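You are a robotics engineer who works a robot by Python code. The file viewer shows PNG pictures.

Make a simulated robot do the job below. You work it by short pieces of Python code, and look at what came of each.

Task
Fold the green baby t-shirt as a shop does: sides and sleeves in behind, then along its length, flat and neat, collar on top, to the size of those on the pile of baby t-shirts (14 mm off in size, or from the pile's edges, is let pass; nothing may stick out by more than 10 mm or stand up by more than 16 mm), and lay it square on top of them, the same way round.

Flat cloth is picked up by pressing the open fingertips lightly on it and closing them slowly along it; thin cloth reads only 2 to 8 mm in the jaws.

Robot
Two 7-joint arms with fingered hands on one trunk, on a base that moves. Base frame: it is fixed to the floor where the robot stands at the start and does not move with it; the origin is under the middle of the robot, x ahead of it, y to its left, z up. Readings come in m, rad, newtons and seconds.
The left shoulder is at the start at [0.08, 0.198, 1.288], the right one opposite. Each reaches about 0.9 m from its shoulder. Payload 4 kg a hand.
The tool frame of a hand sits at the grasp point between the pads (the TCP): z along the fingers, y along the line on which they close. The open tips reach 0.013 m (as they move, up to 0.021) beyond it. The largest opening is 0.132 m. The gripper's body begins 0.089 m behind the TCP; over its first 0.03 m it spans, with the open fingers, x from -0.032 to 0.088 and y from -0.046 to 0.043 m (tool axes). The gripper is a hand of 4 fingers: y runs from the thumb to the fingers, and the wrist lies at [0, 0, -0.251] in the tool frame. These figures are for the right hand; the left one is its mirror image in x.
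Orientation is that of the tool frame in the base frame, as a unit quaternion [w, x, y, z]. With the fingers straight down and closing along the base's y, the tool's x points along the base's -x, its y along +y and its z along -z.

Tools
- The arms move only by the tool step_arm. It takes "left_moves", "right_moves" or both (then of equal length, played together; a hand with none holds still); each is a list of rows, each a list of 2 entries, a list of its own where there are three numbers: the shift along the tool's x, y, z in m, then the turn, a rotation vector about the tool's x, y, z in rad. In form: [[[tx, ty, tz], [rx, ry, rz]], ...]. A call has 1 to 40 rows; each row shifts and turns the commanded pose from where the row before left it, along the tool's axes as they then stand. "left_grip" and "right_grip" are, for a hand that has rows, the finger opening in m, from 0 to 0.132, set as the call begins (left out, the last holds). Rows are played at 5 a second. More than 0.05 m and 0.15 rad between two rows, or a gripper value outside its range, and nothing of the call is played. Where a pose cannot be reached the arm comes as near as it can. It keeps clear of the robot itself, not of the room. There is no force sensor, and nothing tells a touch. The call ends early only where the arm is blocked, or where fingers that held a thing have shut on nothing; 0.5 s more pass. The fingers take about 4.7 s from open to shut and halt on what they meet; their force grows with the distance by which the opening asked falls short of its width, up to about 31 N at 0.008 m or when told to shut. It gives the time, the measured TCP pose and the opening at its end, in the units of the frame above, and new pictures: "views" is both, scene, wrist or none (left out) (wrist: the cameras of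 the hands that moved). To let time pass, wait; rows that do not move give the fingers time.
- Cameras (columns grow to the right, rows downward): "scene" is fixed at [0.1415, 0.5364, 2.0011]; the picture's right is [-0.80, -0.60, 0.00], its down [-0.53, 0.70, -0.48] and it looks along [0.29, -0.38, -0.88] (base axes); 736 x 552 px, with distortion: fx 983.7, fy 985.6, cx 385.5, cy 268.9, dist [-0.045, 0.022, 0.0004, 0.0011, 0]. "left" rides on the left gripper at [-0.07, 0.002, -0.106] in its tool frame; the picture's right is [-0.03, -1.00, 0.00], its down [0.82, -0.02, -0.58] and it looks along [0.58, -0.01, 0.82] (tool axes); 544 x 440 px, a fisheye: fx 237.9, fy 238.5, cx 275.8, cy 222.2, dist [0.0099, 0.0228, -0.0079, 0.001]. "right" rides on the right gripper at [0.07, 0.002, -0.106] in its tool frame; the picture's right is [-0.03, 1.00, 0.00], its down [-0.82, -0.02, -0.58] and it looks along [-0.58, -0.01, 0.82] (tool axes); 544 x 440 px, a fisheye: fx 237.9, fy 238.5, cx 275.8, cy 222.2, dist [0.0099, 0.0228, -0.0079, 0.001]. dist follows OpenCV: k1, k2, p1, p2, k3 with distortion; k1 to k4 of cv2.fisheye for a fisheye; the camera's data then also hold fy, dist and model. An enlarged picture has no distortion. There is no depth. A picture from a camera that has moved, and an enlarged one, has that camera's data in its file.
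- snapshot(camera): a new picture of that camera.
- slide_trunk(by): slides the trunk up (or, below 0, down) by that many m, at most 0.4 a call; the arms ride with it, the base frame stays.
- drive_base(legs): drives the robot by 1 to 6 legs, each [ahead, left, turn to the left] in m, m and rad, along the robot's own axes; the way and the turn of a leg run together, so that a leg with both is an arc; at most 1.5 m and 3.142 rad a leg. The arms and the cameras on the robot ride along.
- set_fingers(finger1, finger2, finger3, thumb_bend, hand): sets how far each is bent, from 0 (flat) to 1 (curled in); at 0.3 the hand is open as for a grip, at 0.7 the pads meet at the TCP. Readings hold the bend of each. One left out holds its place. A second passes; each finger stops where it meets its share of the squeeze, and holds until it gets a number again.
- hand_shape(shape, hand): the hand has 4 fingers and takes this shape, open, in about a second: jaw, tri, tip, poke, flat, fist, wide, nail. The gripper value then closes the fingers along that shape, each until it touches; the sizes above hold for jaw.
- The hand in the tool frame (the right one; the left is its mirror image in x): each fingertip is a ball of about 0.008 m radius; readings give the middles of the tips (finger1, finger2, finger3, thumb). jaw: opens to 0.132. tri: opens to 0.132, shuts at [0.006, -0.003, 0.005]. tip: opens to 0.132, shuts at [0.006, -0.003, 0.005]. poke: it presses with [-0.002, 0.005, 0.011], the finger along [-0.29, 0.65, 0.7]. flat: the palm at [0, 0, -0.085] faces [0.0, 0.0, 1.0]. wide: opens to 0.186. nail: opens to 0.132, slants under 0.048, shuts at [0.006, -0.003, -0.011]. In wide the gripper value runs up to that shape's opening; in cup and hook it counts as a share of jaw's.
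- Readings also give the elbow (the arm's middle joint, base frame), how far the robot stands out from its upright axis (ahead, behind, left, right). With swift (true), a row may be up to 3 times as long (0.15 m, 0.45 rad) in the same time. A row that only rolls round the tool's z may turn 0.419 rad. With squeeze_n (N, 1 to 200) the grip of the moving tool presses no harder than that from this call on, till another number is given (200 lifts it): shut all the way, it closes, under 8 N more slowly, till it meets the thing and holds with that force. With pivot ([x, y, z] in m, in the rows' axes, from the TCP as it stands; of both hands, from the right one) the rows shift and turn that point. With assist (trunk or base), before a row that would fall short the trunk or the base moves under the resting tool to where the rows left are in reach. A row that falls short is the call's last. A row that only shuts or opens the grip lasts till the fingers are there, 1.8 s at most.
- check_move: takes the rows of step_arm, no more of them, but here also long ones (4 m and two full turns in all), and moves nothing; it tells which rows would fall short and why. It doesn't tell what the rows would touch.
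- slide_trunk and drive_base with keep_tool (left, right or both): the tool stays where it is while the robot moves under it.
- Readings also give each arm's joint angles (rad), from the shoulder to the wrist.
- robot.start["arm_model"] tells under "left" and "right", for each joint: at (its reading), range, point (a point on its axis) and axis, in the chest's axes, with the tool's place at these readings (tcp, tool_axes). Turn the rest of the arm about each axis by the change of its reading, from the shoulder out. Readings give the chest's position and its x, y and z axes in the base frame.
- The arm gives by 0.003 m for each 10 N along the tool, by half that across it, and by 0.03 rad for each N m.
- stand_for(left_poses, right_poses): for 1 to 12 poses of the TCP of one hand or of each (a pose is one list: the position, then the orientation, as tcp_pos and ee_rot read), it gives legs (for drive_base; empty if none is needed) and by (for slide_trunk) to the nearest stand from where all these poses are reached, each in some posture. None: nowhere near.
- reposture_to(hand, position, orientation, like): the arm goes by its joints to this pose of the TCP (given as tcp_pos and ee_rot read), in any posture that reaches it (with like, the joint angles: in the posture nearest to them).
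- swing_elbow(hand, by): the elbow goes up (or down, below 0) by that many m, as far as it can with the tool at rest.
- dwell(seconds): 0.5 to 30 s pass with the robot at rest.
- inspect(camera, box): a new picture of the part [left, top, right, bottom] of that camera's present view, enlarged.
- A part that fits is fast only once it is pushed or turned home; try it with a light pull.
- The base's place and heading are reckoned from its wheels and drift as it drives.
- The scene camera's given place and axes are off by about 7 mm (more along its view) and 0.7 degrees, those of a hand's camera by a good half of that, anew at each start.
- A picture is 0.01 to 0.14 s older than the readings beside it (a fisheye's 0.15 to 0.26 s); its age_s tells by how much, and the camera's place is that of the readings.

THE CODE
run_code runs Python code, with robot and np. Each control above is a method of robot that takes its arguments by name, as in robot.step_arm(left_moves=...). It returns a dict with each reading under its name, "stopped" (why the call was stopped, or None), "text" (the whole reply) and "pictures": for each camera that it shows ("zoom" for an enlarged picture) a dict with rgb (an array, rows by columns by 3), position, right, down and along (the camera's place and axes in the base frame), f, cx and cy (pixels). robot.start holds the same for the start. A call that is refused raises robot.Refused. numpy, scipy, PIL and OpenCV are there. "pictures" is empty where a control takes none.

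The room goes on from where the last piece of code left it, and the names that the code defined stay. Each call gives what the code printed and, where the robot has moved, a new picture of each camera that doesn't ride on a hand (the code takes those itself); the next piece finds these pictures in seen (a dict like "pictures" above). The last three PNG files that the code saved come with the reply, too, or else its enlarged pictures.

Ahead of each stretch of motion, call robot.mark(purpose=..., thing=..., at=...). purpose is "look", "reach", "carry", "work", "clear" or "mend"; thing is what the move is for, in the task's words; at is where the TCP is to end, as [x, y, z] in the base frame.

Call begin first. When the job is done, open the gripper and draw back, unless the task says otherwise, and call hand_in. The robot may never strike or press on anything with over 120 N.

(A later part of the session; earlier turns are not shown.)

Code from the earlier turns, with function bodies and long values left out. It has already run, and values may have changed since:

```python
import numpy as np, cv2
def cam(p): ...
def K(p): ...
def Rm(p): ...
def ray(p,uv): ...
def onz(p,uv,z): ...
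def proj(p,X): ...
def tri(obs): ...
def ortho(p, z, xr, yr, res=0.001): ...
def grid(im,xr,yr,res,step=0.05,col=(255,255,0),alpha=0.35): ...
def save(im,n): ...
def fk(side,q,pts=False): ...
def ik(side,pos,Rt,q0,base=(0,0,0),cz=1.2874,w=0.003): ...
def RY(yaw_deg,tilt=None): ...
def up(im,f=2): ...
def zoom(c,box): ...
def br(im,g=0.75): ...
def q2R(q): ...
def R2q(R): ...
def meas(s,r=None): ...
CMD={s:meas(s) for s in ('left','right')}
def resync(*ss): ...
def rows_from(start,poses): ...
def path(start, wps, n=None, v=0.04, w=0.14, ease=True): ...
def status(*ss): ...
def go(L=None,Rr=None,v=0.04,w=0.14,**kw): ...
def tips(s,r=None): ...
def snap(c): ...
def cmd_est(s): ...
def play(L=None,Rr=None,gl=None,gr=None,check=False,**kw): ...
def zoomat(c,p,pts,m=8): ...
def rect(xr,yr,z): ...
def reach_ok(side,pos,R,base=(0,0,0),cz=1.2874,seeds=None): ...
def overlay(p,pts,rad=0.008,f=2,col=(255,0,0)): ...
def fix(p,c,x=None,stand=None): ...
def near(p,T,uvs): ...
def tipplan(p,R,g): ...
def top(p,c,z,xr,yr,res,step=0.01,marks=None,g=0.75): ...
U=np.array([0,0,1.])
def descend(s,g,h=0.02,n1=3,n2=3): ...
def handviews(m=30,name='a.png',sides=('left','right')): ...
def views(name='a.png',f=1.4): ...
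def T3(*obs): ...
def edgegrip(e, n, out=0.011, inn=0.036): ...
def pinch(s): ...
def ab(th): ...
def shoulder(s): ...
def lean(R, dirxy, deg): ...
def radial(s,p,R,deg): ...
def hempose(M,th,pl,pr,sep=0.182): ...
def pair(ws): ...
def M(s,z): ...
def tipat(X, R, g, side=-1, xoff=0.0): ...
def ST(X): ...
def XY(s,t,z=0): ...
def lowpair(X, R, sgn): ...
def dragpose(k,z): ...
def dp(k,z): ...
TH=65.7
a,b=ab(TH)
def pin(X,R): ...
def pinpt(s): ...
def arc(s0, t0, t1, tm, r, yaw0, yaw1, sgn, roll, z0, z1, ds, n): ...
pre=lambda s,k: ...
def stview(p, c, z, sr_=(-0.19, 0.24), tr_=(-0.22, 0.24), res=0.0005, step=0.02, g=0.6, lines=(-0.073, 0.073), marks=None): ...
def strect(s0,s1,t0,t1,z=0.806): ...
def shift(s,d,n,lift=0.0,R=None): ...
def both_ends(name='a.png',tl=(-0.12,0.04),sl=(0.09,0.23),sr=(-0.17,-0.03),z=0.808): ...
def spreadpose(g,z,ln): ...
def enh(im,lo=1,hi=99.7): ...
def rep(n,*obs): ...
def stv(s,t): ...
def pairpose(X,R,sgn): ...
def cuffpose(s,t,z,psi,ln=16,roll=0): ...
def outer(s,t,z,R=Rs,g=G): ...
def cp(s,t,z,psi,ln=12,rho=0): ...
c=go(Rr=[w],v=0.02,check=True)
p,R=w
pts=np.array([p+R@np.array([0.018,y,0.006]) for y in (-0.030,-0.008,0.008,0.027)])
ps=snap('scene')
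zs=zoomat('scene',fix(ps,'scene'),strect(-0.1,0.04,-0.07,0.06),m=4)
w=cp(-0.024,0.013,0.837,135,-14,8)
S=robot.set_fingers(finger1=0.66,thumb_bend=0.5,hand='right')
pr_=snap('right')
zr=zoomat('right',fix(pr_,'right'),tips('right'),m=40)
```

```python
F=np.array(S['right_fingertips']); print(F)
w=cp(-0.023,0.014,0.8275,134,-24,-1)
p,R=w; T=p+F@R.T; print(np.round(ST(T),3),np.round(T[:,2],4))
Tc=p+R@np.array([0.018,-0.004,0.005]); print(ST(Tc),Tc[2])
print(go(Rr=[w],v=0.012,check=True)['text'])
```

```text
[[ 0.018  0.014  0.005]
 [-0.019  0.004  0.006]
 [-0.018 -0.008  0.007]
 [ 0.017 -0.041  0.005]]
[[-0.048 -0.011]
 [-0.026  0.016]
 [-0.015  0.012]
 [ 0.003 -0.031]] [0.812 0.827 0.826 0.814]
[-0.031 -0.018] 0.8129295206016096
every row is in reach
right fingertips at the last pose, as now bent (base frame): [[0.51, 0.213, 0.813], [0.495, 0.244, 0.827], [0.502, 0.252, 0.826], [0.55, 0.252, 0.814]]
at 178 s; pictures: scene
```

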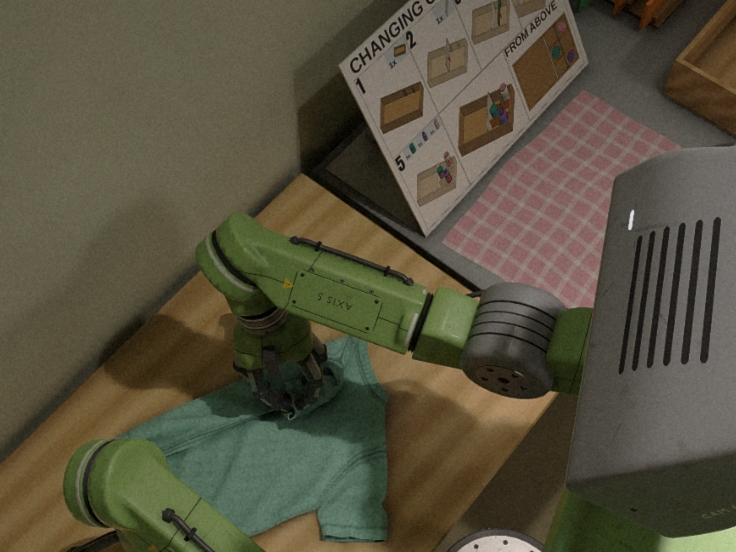

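```python
robot.mark(purpose='mend',thing='far sleeve of the green baby t-shirt',at=[float(x) for x in w[0]])
r=go(Rr=[w],v=0.008,w=0.08)
print(pinch('right'), np.round(ST(tips('right')),3), np.round(tips('right')[:,2],4))
pr_=snap('right'); zr=zoomat('right',fix(pr_,'right'),tips('right'),m=40)
save(cv2.resize(br(zr['rgb'],0.55),(1000,1000),interpolation=cv2.INTER_CUBIC),'a.png')
ps=snap('scene'); zs=zoomat('scene',fix(ps,'scene'),strect(-0.1,0.04,-0.07,0.06),m=4); save(br(zs['rgb'],0.55),'b.png')
```

```text
t=179.3 right: p=[0.511, 0.2334, 0.8264] err_mm=[-0.1, 0.4, 1.7] rot_err=[-0.002, 0.0, 0.004] gap=0.0403 bend=[0.66, 0.71, 0.7, 0.5]
[0.055 0.012] [[-0.048 -0.012]
 [-0.027  0.016]
 [-0.015  0.013]
 [ 0.004 -0.031]] [0.815 0.829 0.827 0.815]
at 181 s; pictures: scene, a.png, b.png
```

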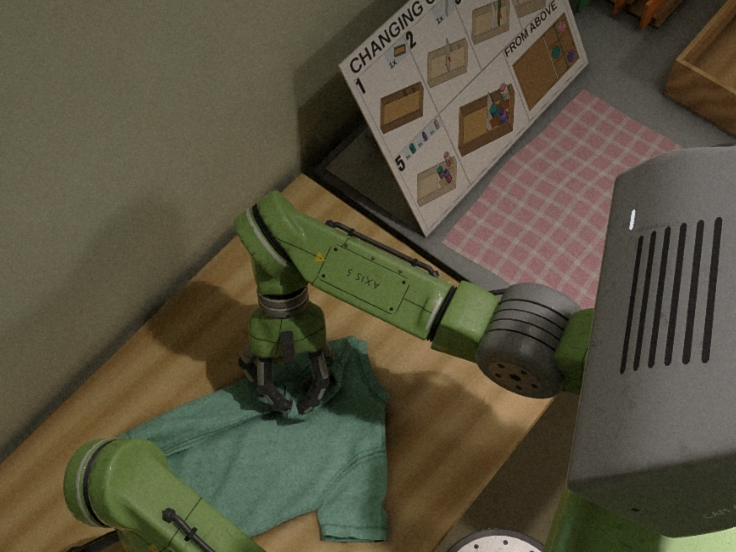

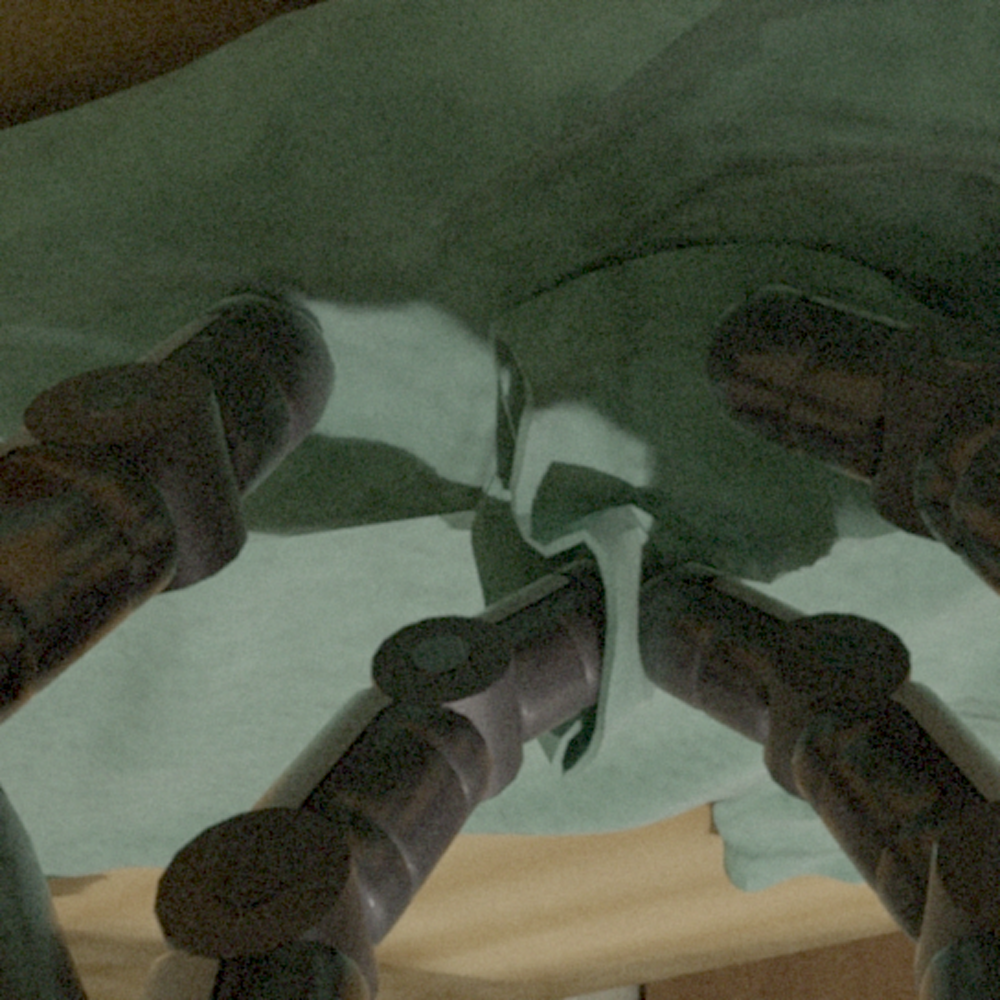

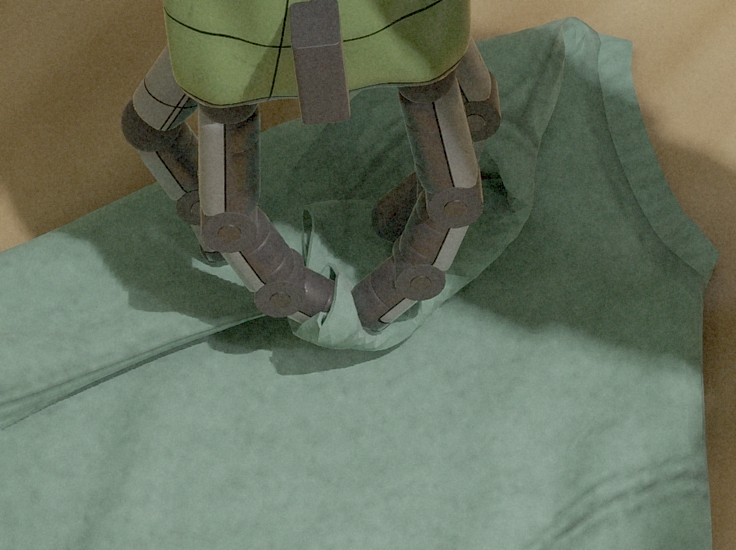

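```python
S=robot.set_fingers(thumb_bend=0.78,hand='right'); status('right')
print(pinch('right'), np.round(S['right_fingertips'],3), np.round(ST(tips('right')),3), np.round(tips('right')[:,2],4))
pr_=snap('right'); zr=zoomat('right',fix(pr_,'right'),tips('right'),m=50)
save(cv2.resize(br(zr['rgb'],0.5),(1000,1000),interpolation=cv2.INTER_CUBIC),'a.png')
ps=snap('scene'); zs=zoomat('scene',fix(ps,'scene'),strect(-0.1,0.04,-0.07,0.06),m=4); save(br(zs['rgb'],0.55),'b.png')
```

```text
t=182.8 right: p=[0.5114, 0.2337, 0.8265] err_mm=[0.3, 0.7, 1.8] rot_err=[-0.005, -0.003, 0.004] gap=0.0019 bend=[0.65, 0.71, 0.7, 0.73]
[0.016 0.012] [[ 0.018  0.017  0.005]
 [-0.018  0.004  0.005]
 [-0.018 -0.008  0.007]
 [ 0.018  0.001  0.   ]] [[-0.05  -0.01 ]
 [-0.026  0.016]
 [-0.015  0.013]
 [-0.036 -0.018]] [0.814 0.829 0.828 0.819]
at 184 s; pictures: scene, a.png, b.png
```

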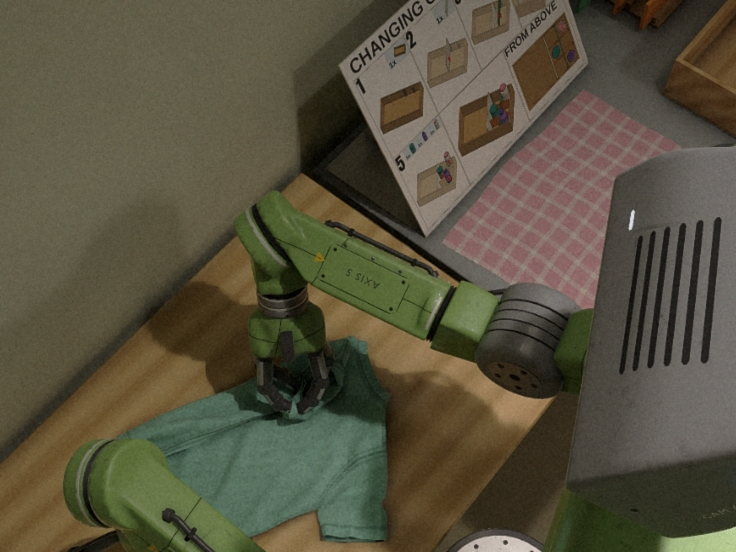

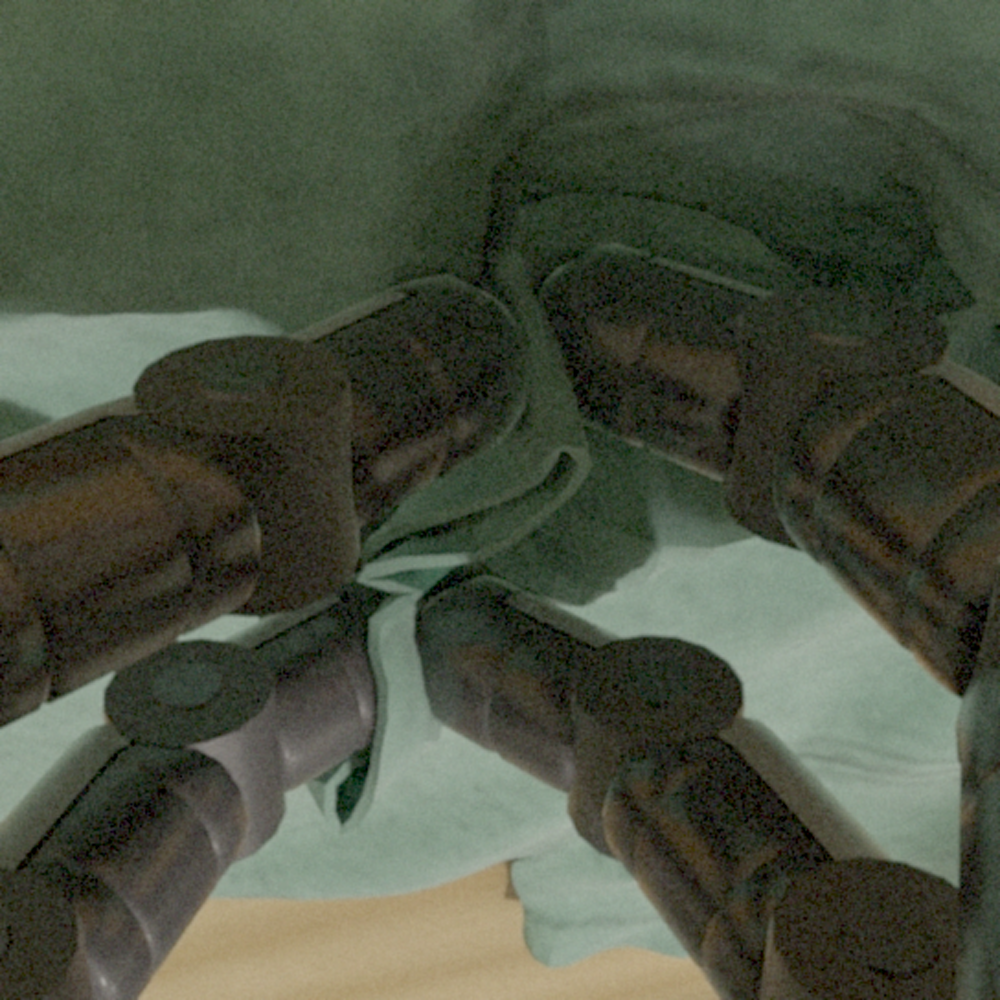

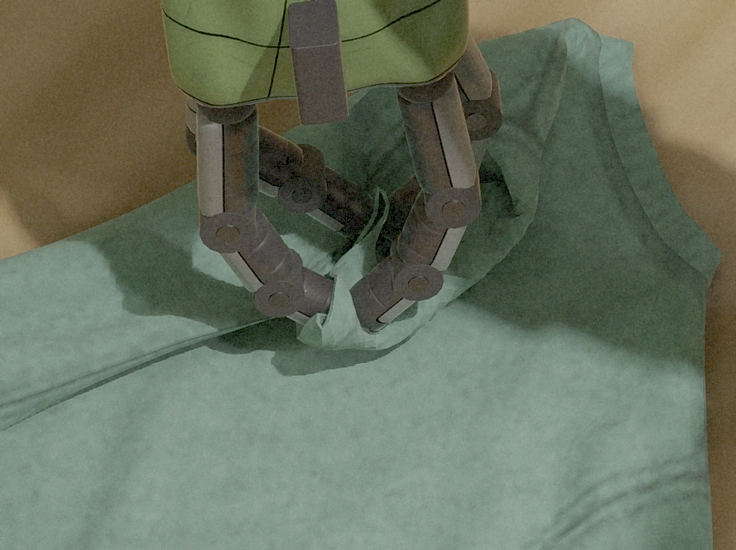

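```python
w1=cp(-0.022,0.009,0.842,122,-4,0); w2=cp(-0.023,-0.006,0.866,78,26,0)
print(go(Rr=[w1,w2],v=0.02,check=True)['text'])
robot.mark(purpose='work',thing='far sleeve of the green baby t-shirt',at=[float(x) for x in w2[0]])
S=robot.set_fingers(finger1=0.71,hand='right'); print(pinch('right'))
r=go(Rr=[w1,w2],v=0.02)
print(pinch('right'), np.round(ST(tips('right')),3), np.round(tips('right')[:,2],4))
pr_=snap('right'); zr=zoomat('right',fix(pr_,'right'),tips('right'),m=90)
save(cv2.resize(br(zr['rgb'],0.6),(1000,1000),interpolation=cv2.INTER_CUBIC),'a.png')
ps=snap('scene'); zs=zoomat('scene',fix(ps,'scene'),strect(-0.15,0.12,-0.09,0.06),m=4); save(br(zs['rgb'],0.55),'b.png')
```

```text
every row is in reach
right fingertips at the last pose, as now bent (base frame): [[0.492, 0.21, 0.881], [0.511, 0.239, 0.865], [0.522, 0.236, 0.864], [0.509, 0.209, 0.886]]
[0.015 0.012]
t=187.3 right: p=[0.5135, 0.2255, 0.879] err_mm=[-0.1, 1.1, 0.6] rot_err=[-0.001, -0.0, 0.0] gap=0.0013 bend=[0.65, 0.71, 0.7, 0.74]
[0.013 0.014] [[-0.058  0.002]
 [-0.024  0.001]
 [-0.021 -0.013]
 [-0.052 -0.01 ]] [0.881 0.866 0.864 0.887]
at 188 s; pictures: scene, a.png, b.png
```

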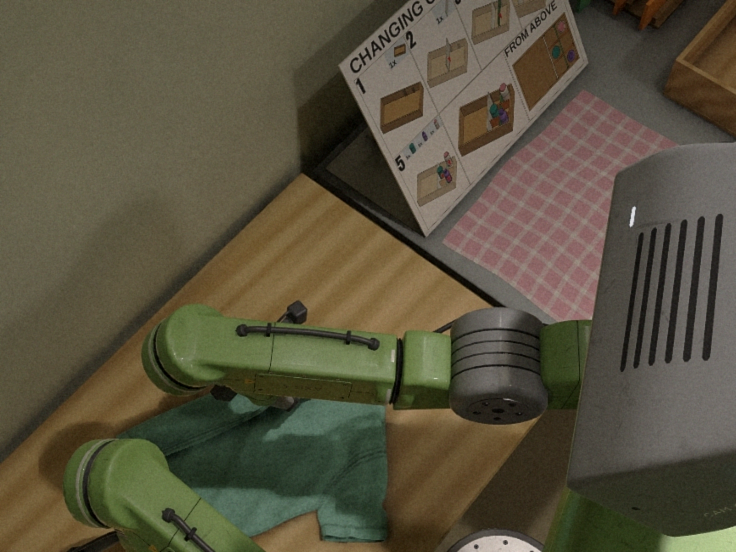

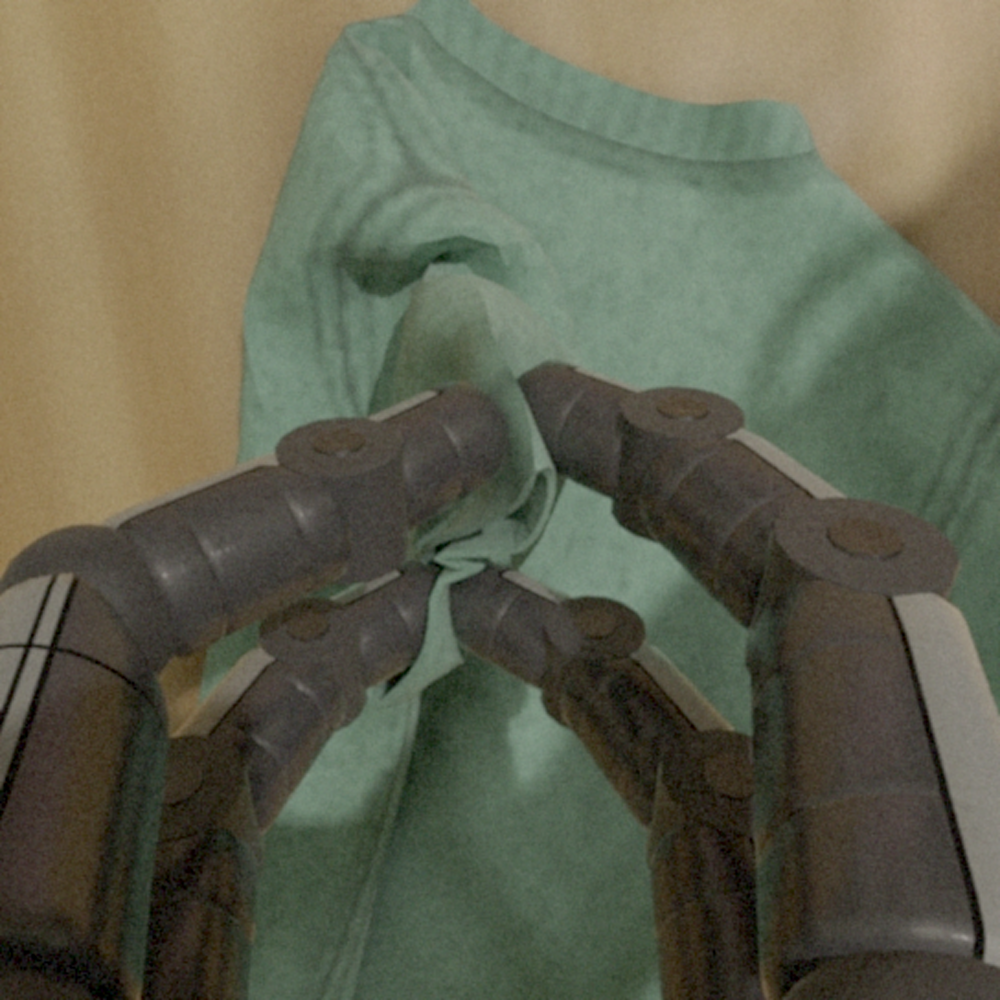

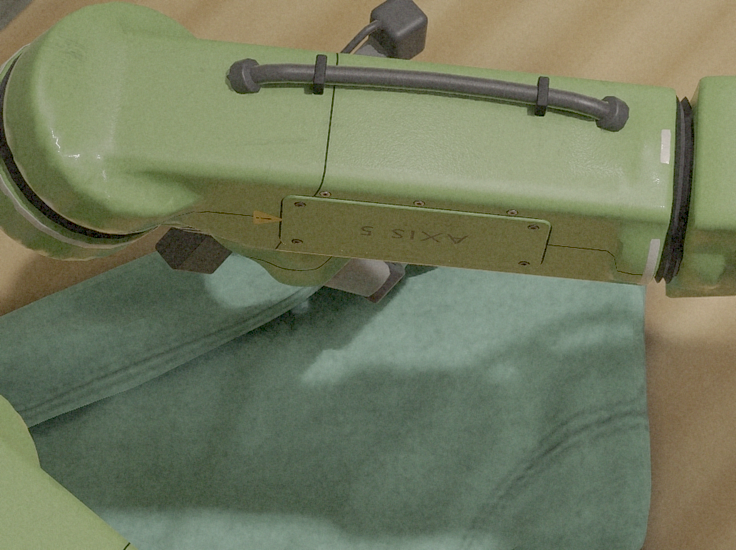

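```python
def sideview(name='b.png'):
    pl_=snap('left'); zl=zoomat('left',fix(pl_,'left'),np.vstack([strect(-0.14,0.2,-0.08,0.03),tips('right')]),m=4); save(cv2.resize(br(zl['rgb'],0.6),(900,900),interpolation=cv2.INTER_CUBIC),name)
def topend(name='a.png',z=0.807,sr=(-0.16,0.06),tr=(-0.1,0.1)):
    pr_=snap('right'); z2=zoomat('right',fix(pr_,'right'),strect(*sr,*tr),m=2)
    save(stview(z2,'right',z,sr,tr,0.00022,0.01),name); return z2
topend(); sideview()
ps=snap('scene'); zs=zoomat('scene',fix(ps,'scene'),strect(-0.19,0.24,-0.12,0.24),m=4)
save(stview(zs,'scene',0.806,(-0.19,0.24),(-0.12,0.24),0.0004,0.02),'c.png')
```

```text
at 188 s; pictures: a.png, b.png, c.png
```

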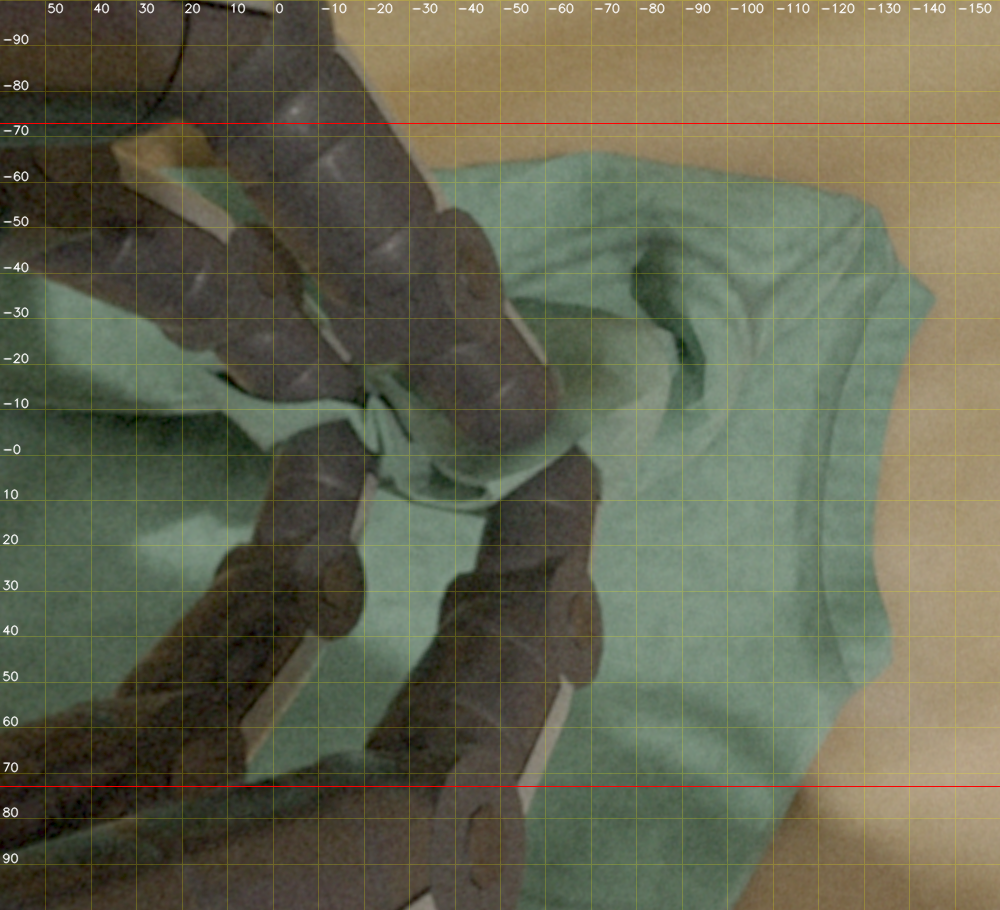

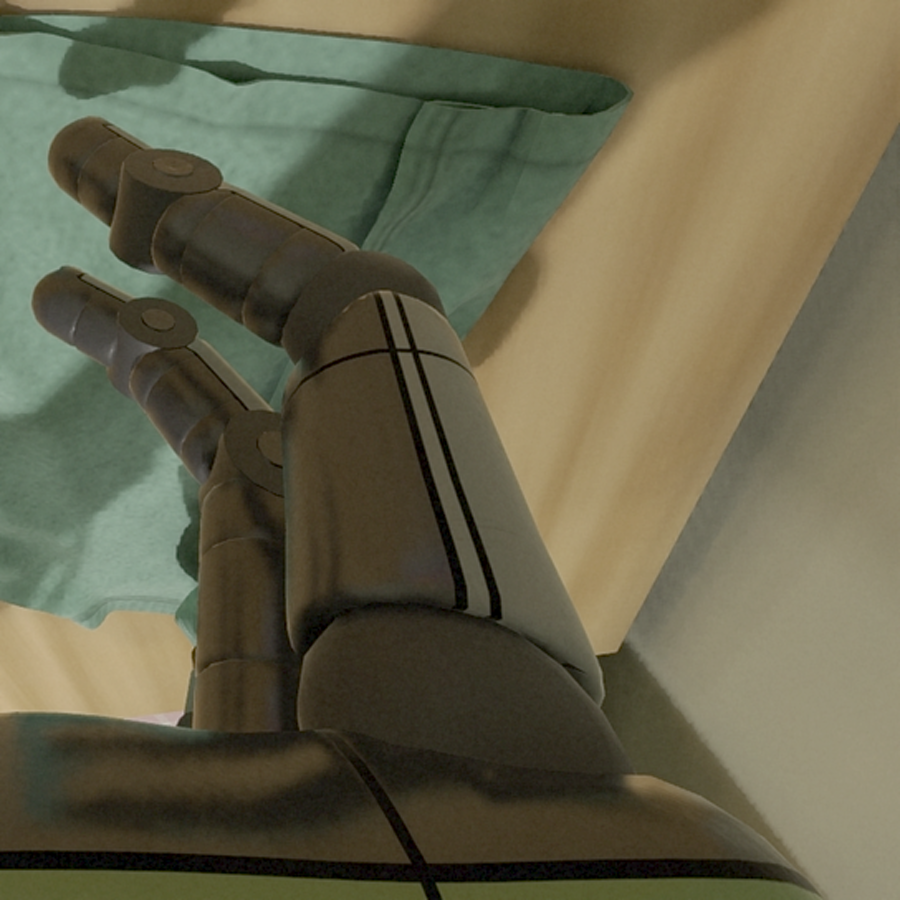

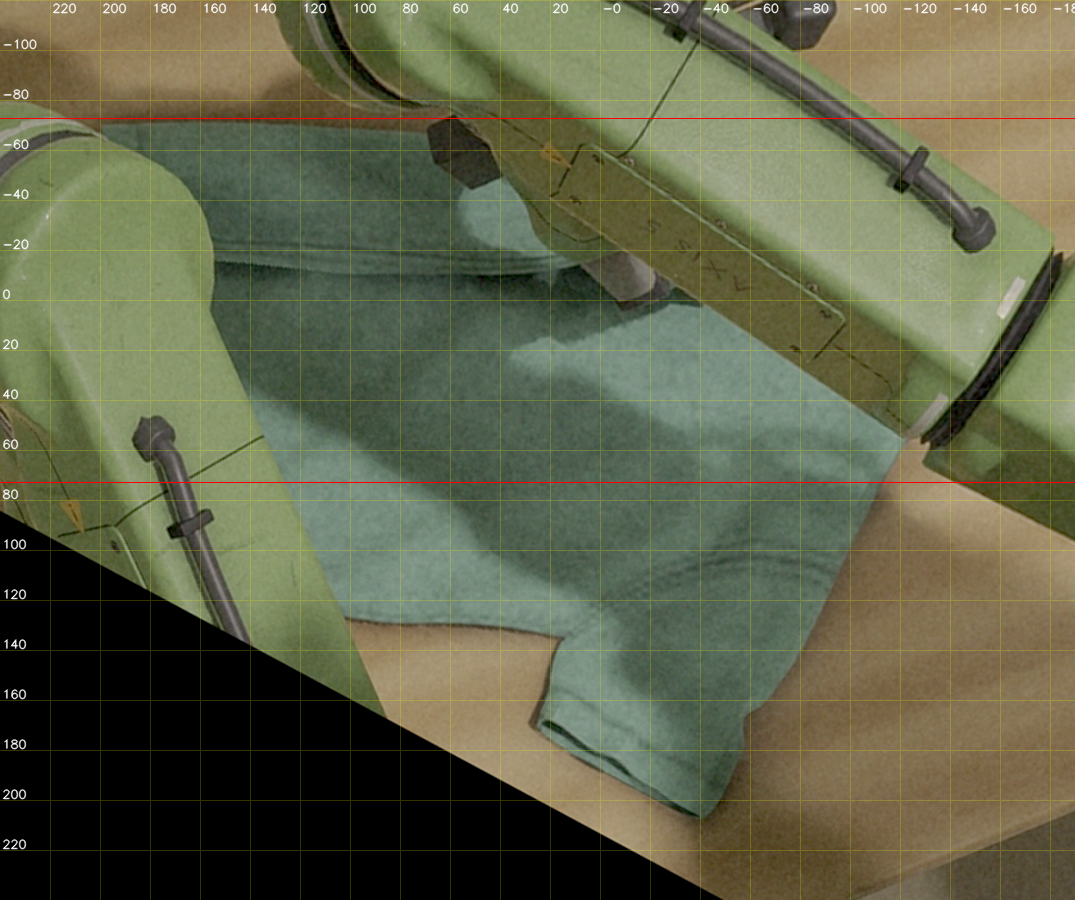

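```python
BOFF=np.array([0.018,0.009,0.003])
def bp(s,t,z,psi,ln=12,rho=0):
    R0_=RY(psi); R=lean(lean(R0_,R0_[:,0],ln),R0_[:,1],rho); return (XY(s,t,z)-R@BOFF,R)
print(np.round(S['right_fingertips'],3))
w=bp(-0.060,-0.036,0.918,62,22,0)
print(go(Rr=[w],v=0.02,check=True)['text'])
robot.mark(purpose='work',thing='far sleeve of the green baby t-shirt',at=[float(x) for x in w[0]])
S=robot.set_fingers(finger2=0.58,finger3=0.58,hand='right'); print(pinch('right'))
r=go(Rr=[w],v=0.018)
print(pinch('right'), np.round(ST(tips('right')),3), np.round(tips('right')[:,2],4))
topend()
pr_=snap('right'); zr=zoomat('right',fix(pr_,'right'),tips('right'),m=90)
save(cv2.resize(br(zr['rgb'],0.6),(1000,1000),interpolation=cv2.INTER_CUBIC),'b.png')
```

```text
[[ 0.018  0.015  0.007]
 [-0.018  0.006  0.006]
 [-0.018 -0.008  0.007]
 [ 0.018  0.002 -0.   ]]
every row is in reach
right fingertips at the last pose, as now bent (base frame): [[0.522, 0.194, 0.914], [0.546, 0.219, 0.902], [0.557, 0.213, 0.901], [0.536, 0.19, 0.921]]
[0.014 0.059]
t=190.6 right: p=[0.5447, 0.2042, 0.9143] err_mm=[-0.2, 0.7, 0.3] rot_err=[0.0, 0.001, 0.001] gap=0.0013 bend=[0.65, 0.57, 0.57, 0.74]
[0.015 0.059] [[-0.061 -0.029]
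 [-0.026 -0.018]
 [-0.029 -0.076]
 [-0.059 -0.044]] [0.915 0.903 0.903 0.922]
at 192 s; pictures: scene, a.png, b.png
```

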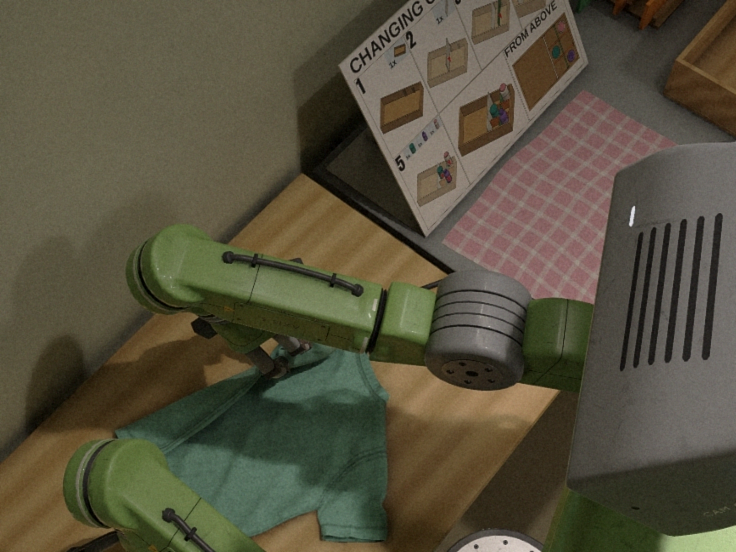

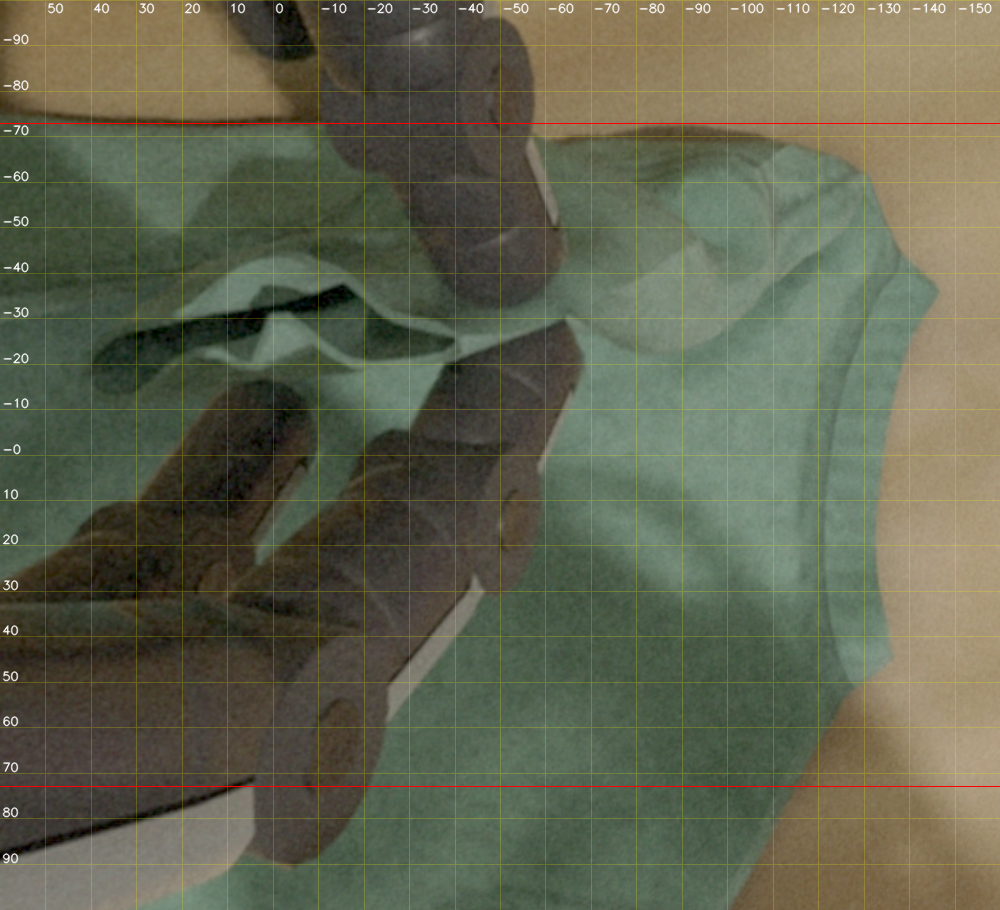

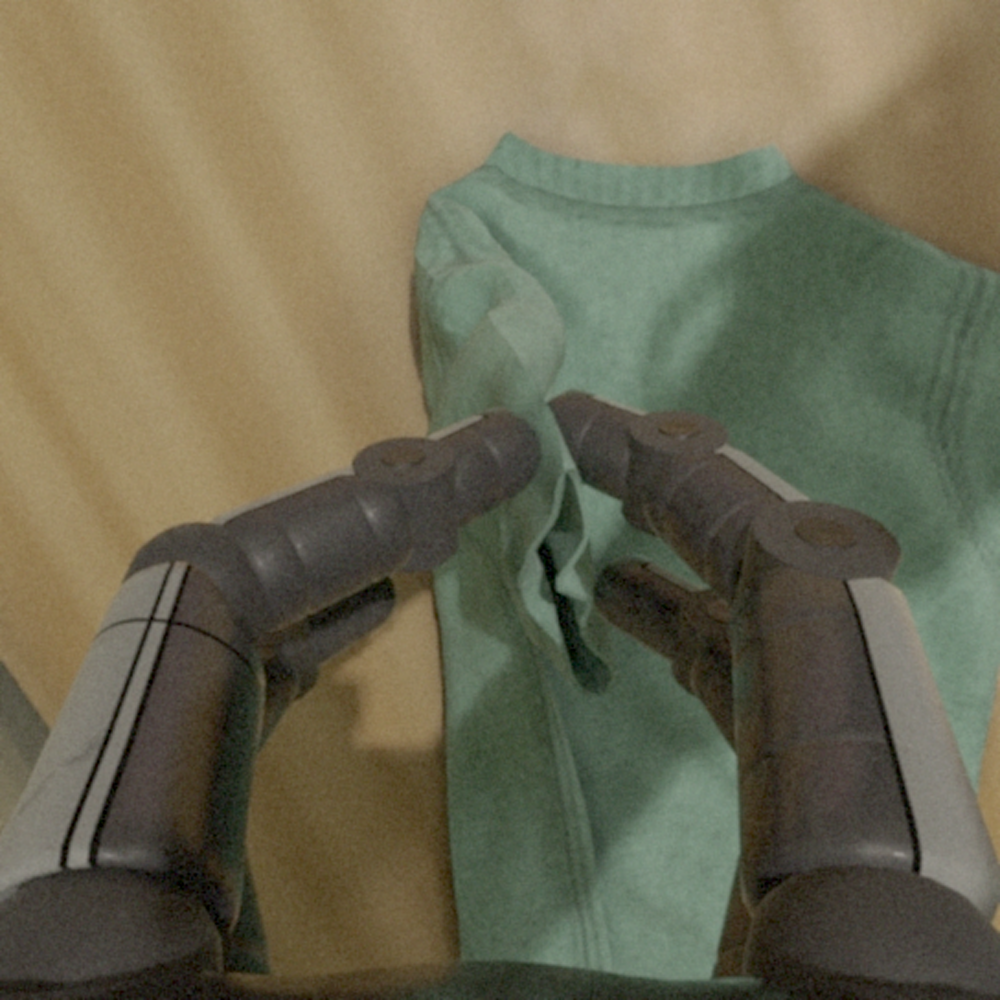

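```python
wps=[]
for ph,psi,ln,rho,s_ in ((55,55,15,-10,-0.063),(35,47,5,-19,-0.066),(18,41,-5,-24,-0.068),(9,39,-9,-25,-0.069)):
    r_=0.1125 if ph>15 else 0.110
    wps.append(bp(s_,-0.069+r_*np.cos(np.radians(ph)),0.807+r_*np.sin(np.radians(ph)),psi,ln,rho))
c=go(Rr=wps,v=0.02,check=True); print(c['text'])
if 'every row' in c['text']:
    robot.mark(purpose='work',thing='far sleeve of the green baby t-shirt',at=[float(x) for x in wps[-1][0]])
    r=go(Rr=wps,v=0.02)
    print(pinch('right'), np.round(ST(tips('right')),3), np.round(tips('right')[:,2],4))
    topend()
    pr_=snap('right'); zr=zoomat('right',fix(pr_,'right'),tips('right'),m=110)
    save(cv2.resize(br(zr['rgb'],0.6),(1000,1000),interpolation=cv2.INTER_CUBIC),'b.png')
    ps=snap('scene'); zs=zoomat('scene',fix(ps,'scene'),strect(-0.19,0.24,-0.12,0.24),m=4)
    save(stview(zs,'scene',0.806,(-0.19,0.24),(-0.12,0.24),0.0004,0.02),'c.png')
```

```text
every row is in reach
right fingertips at the last pose, as now bent (base frame): [[0.453, 0.219, 0.818], [0.471, 0.253, 0.819], [0.504, 0.212, 0.844], [0.458, 0.21, 0.831]]
t=193.9 right: p=[0.4721, 0.2219, 0.8332] err_mm=[-0.9, 0.5, -0.0] rot_err=[0.002, 0.006, 0.002] gap=0.0013 bend=[0.65, 0.57, 0.57, 0.74]
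[0.015 0.059] [[-0.067  0.045]
 [-0.028  0.042]
 [-0.052 -0.005]
 [-0.072  0.036]] [0.818 0.819 0.844 0.831]
at 194 s; pictures: scene, a.png, b.png, c.png
```

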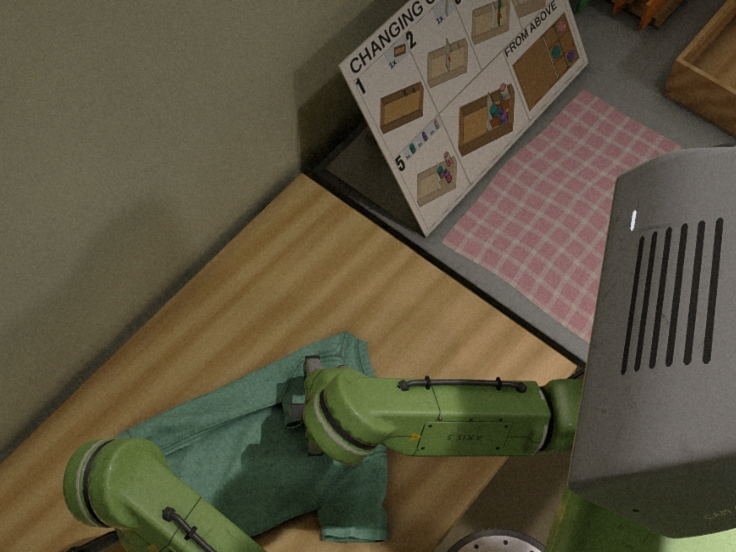

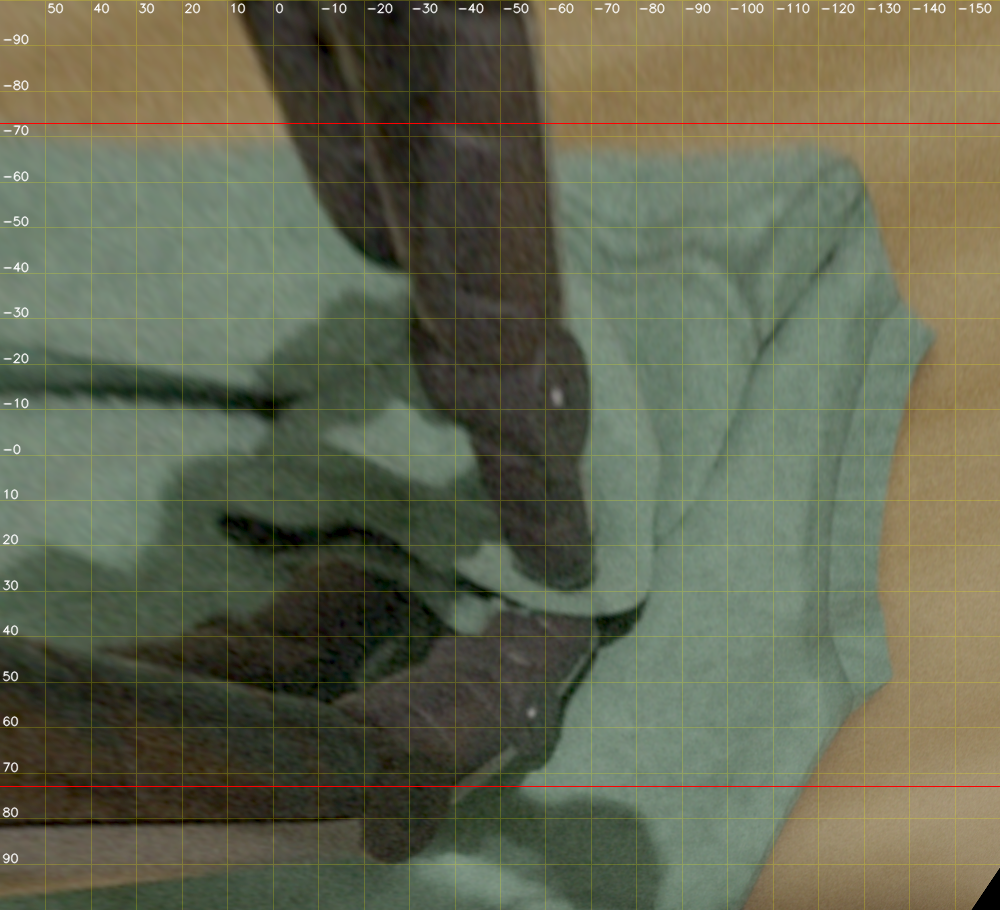

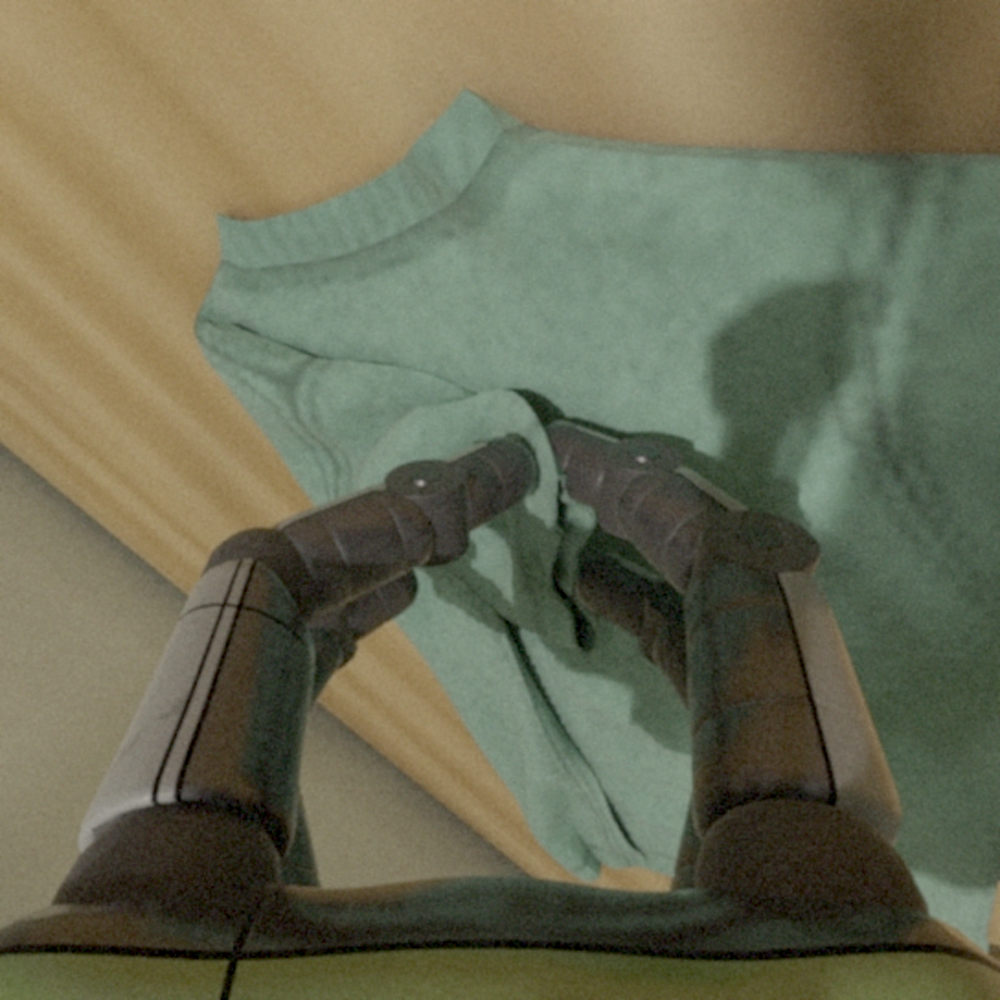

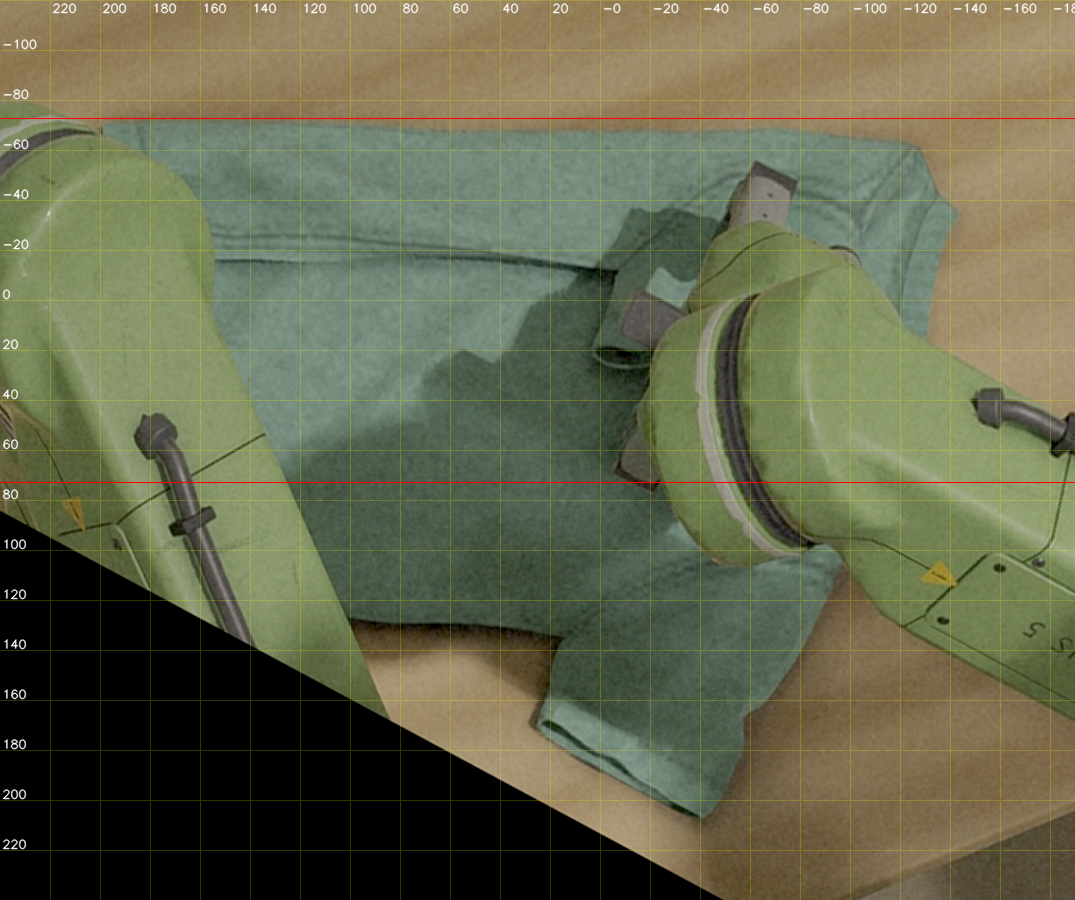

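```python
pl_=snap('left'); zl=zoomat('left',fix(pl_,'left'),strect(0.09,0.23,0.06,0.17),m=2)
A_=stview(zl,'left',0.804,(0.09,0.23),(0.06,0.17),0.0002,0.01)
ps=snap('scene'); zs=zoomat('scene',fix(ps,'scene'),strect(-0.1,0.05,0.11,0.22),m=2)
B_=stview(zs,'scene',0.804,(-0.1,0.05),(0.11,0.22),0.0002,0.01)
h=min(A_.shape[0],B_.shape[0]); save(np.hstack([A_[:h],B_[:h]]),'a.png')
zl2=zoomat('left',fix(pl_,'left'),strect(0.12,0.23,-0.09,0.14),m=2)
save(stview(zl2,'left',0.805,(0.12,0.23),(-0.09,0.14),0.00025,0.01),'b.png')
```

```text
at 194 s; pictures: a.png, b.png
```

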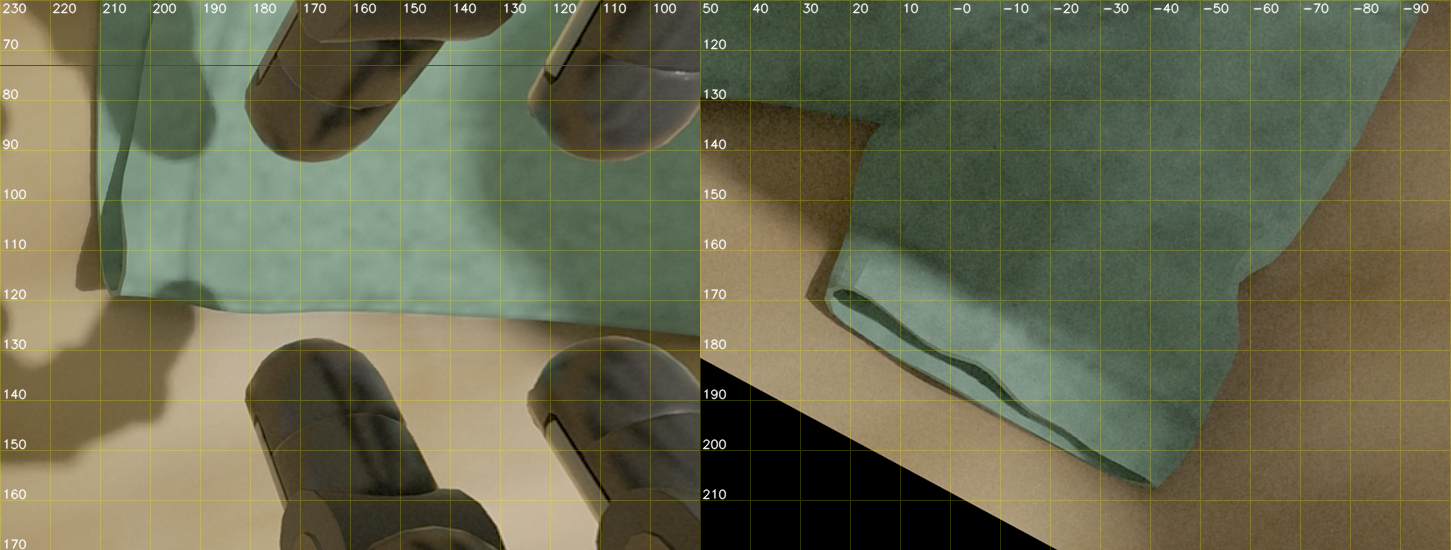

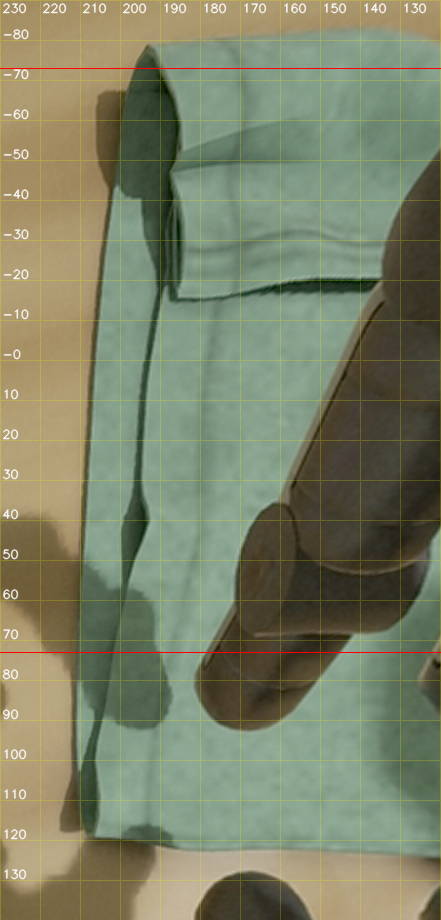

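```python
robot.mark(purpose='work',thing='far sleeve of the green baby t-shirt',at=[float(x) for x in bp(-0.067,0.046,0.822,39,-9,-25)[0]])
r=play(Rr=[bp(-0.068,0.043,0.823,39,-9,-25),bp(-0.067,0.046,0.822,39,-9,-25)])
p,R=CMD['right']
rel=[(p+U*dz+np.r_[b[:2],0]*dt+np.r_[a[:2],0]*ds,R) for dz,dt,ds in ((0.001,0.001,0),(0.003,0.002,0.001),(0.005,0.004,0.002),(0.007,0.007,0.003),(0.010,0.012,0.005))]
def tp(s,t,z,psi,ln=0,rho=0,sg=1):
    R0_=RY(psi); R=lean(lean(R0_,R0_[:,0],ln),R0_[:,1],rho); return (XY(s,t,z)-R@np.array([sg*0.018,0,0.005]),R)
nR=np.array([-0.498,-0.867]); eR=np.array([-0.028,0.1995]); cR=eR+nR*0.0085
hovR=tp(cR[0],cR[1],0.845,35.8,-12,0)
hovL=(XY(0.168,0.1225-0.009,0.85),RY(TH-360))
pr=rel+path(rel[-1],[tp(-0.05,0.11,0.865,37,-12,-8),hovR],v=0.04)
pl=[CMD['left']]*(len(pr)-4)+path(CMD['left'],[hovL],n=4)
print(play(pl,pr,check=True)['text'])
robot.mark(purpose='reach',thing='near side and sleeve of the green baby t-shirt',at=[float(x) for x in hovR[0]])
r=play(pl,pr,gr=0.022)
pr_=snap('right'); zr=zoomat('right',fix(pr_,'right'),strect(-0.08,0.03,0.14,0.23),m=2)
save(stview(zr,'right',0.804,(-0.08,0.03),(0.14,0.23),0.00015,0.01,marks=tips('right')),'a.png')
ps=snap('scene'); zs=zoomat('scene',fix(ps,'scene'),strect(-0.19,0.24,-0.12,0.24),m=4)
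save(stview(zs,'scene',0.806,(-0.19,0.24),(-0.12,0.24),0.0004,0.02),'b.png')
pl_=snap('left'); zl=zoomat('left',fix(pl_,'left'),strect(0.11,0.23,0.07,0.16),m=2)
save(stview(zl,'left',0.804,(0.11,0.23),(0.07,0.16),0.00015,0.01,marks=tips('left')),'c.png')
```

```text
t=194.8 right: p=[0.4675, 0.2259, 0.8309] err_mm=[-0.6, 0.1, -0.1] rot_err=[0.002, 0.006, 0.002] gap=0.0013 bend=[0.65, 0.57, 0.57, 0.74]
every row is in reach
left fingertips at the last pose, as now bent (base frame): [[0.476, 0.486, 0.845], [0.461, 0.453, 0.845], [0.496, 0.437, 0.845], [0.511, 0.47, 0.845]]
right fingertips at the last pose, as now bent (base frame): [[0.322, 0.324, 0.843], [0.343, 0.355, 0.853], [0.377, 0.308, 0.853], [0.33, 0.311, 0.851]]
t=198.0 left: p=[0.4858, 0.462, 0.8496] err_mm=[-0.4, 0.7, -0.4] rot_err=[-0.006, -0.002, -0.001] gap=0.0218 bend=[0.63, 0.63, 0.64, 0.64]
t=198.0 right: p=[0.3446, 0.3215, 0.8539] err_mm=[-1.0, 0.6, 0.3] rot_err=[-0.002, 0.0, -0.002] gap=0.0223 bend=[0.63, 0.63, 0.63, 0.64]
at 198 s; pictures: scene, a.png, b.png, c.png
```

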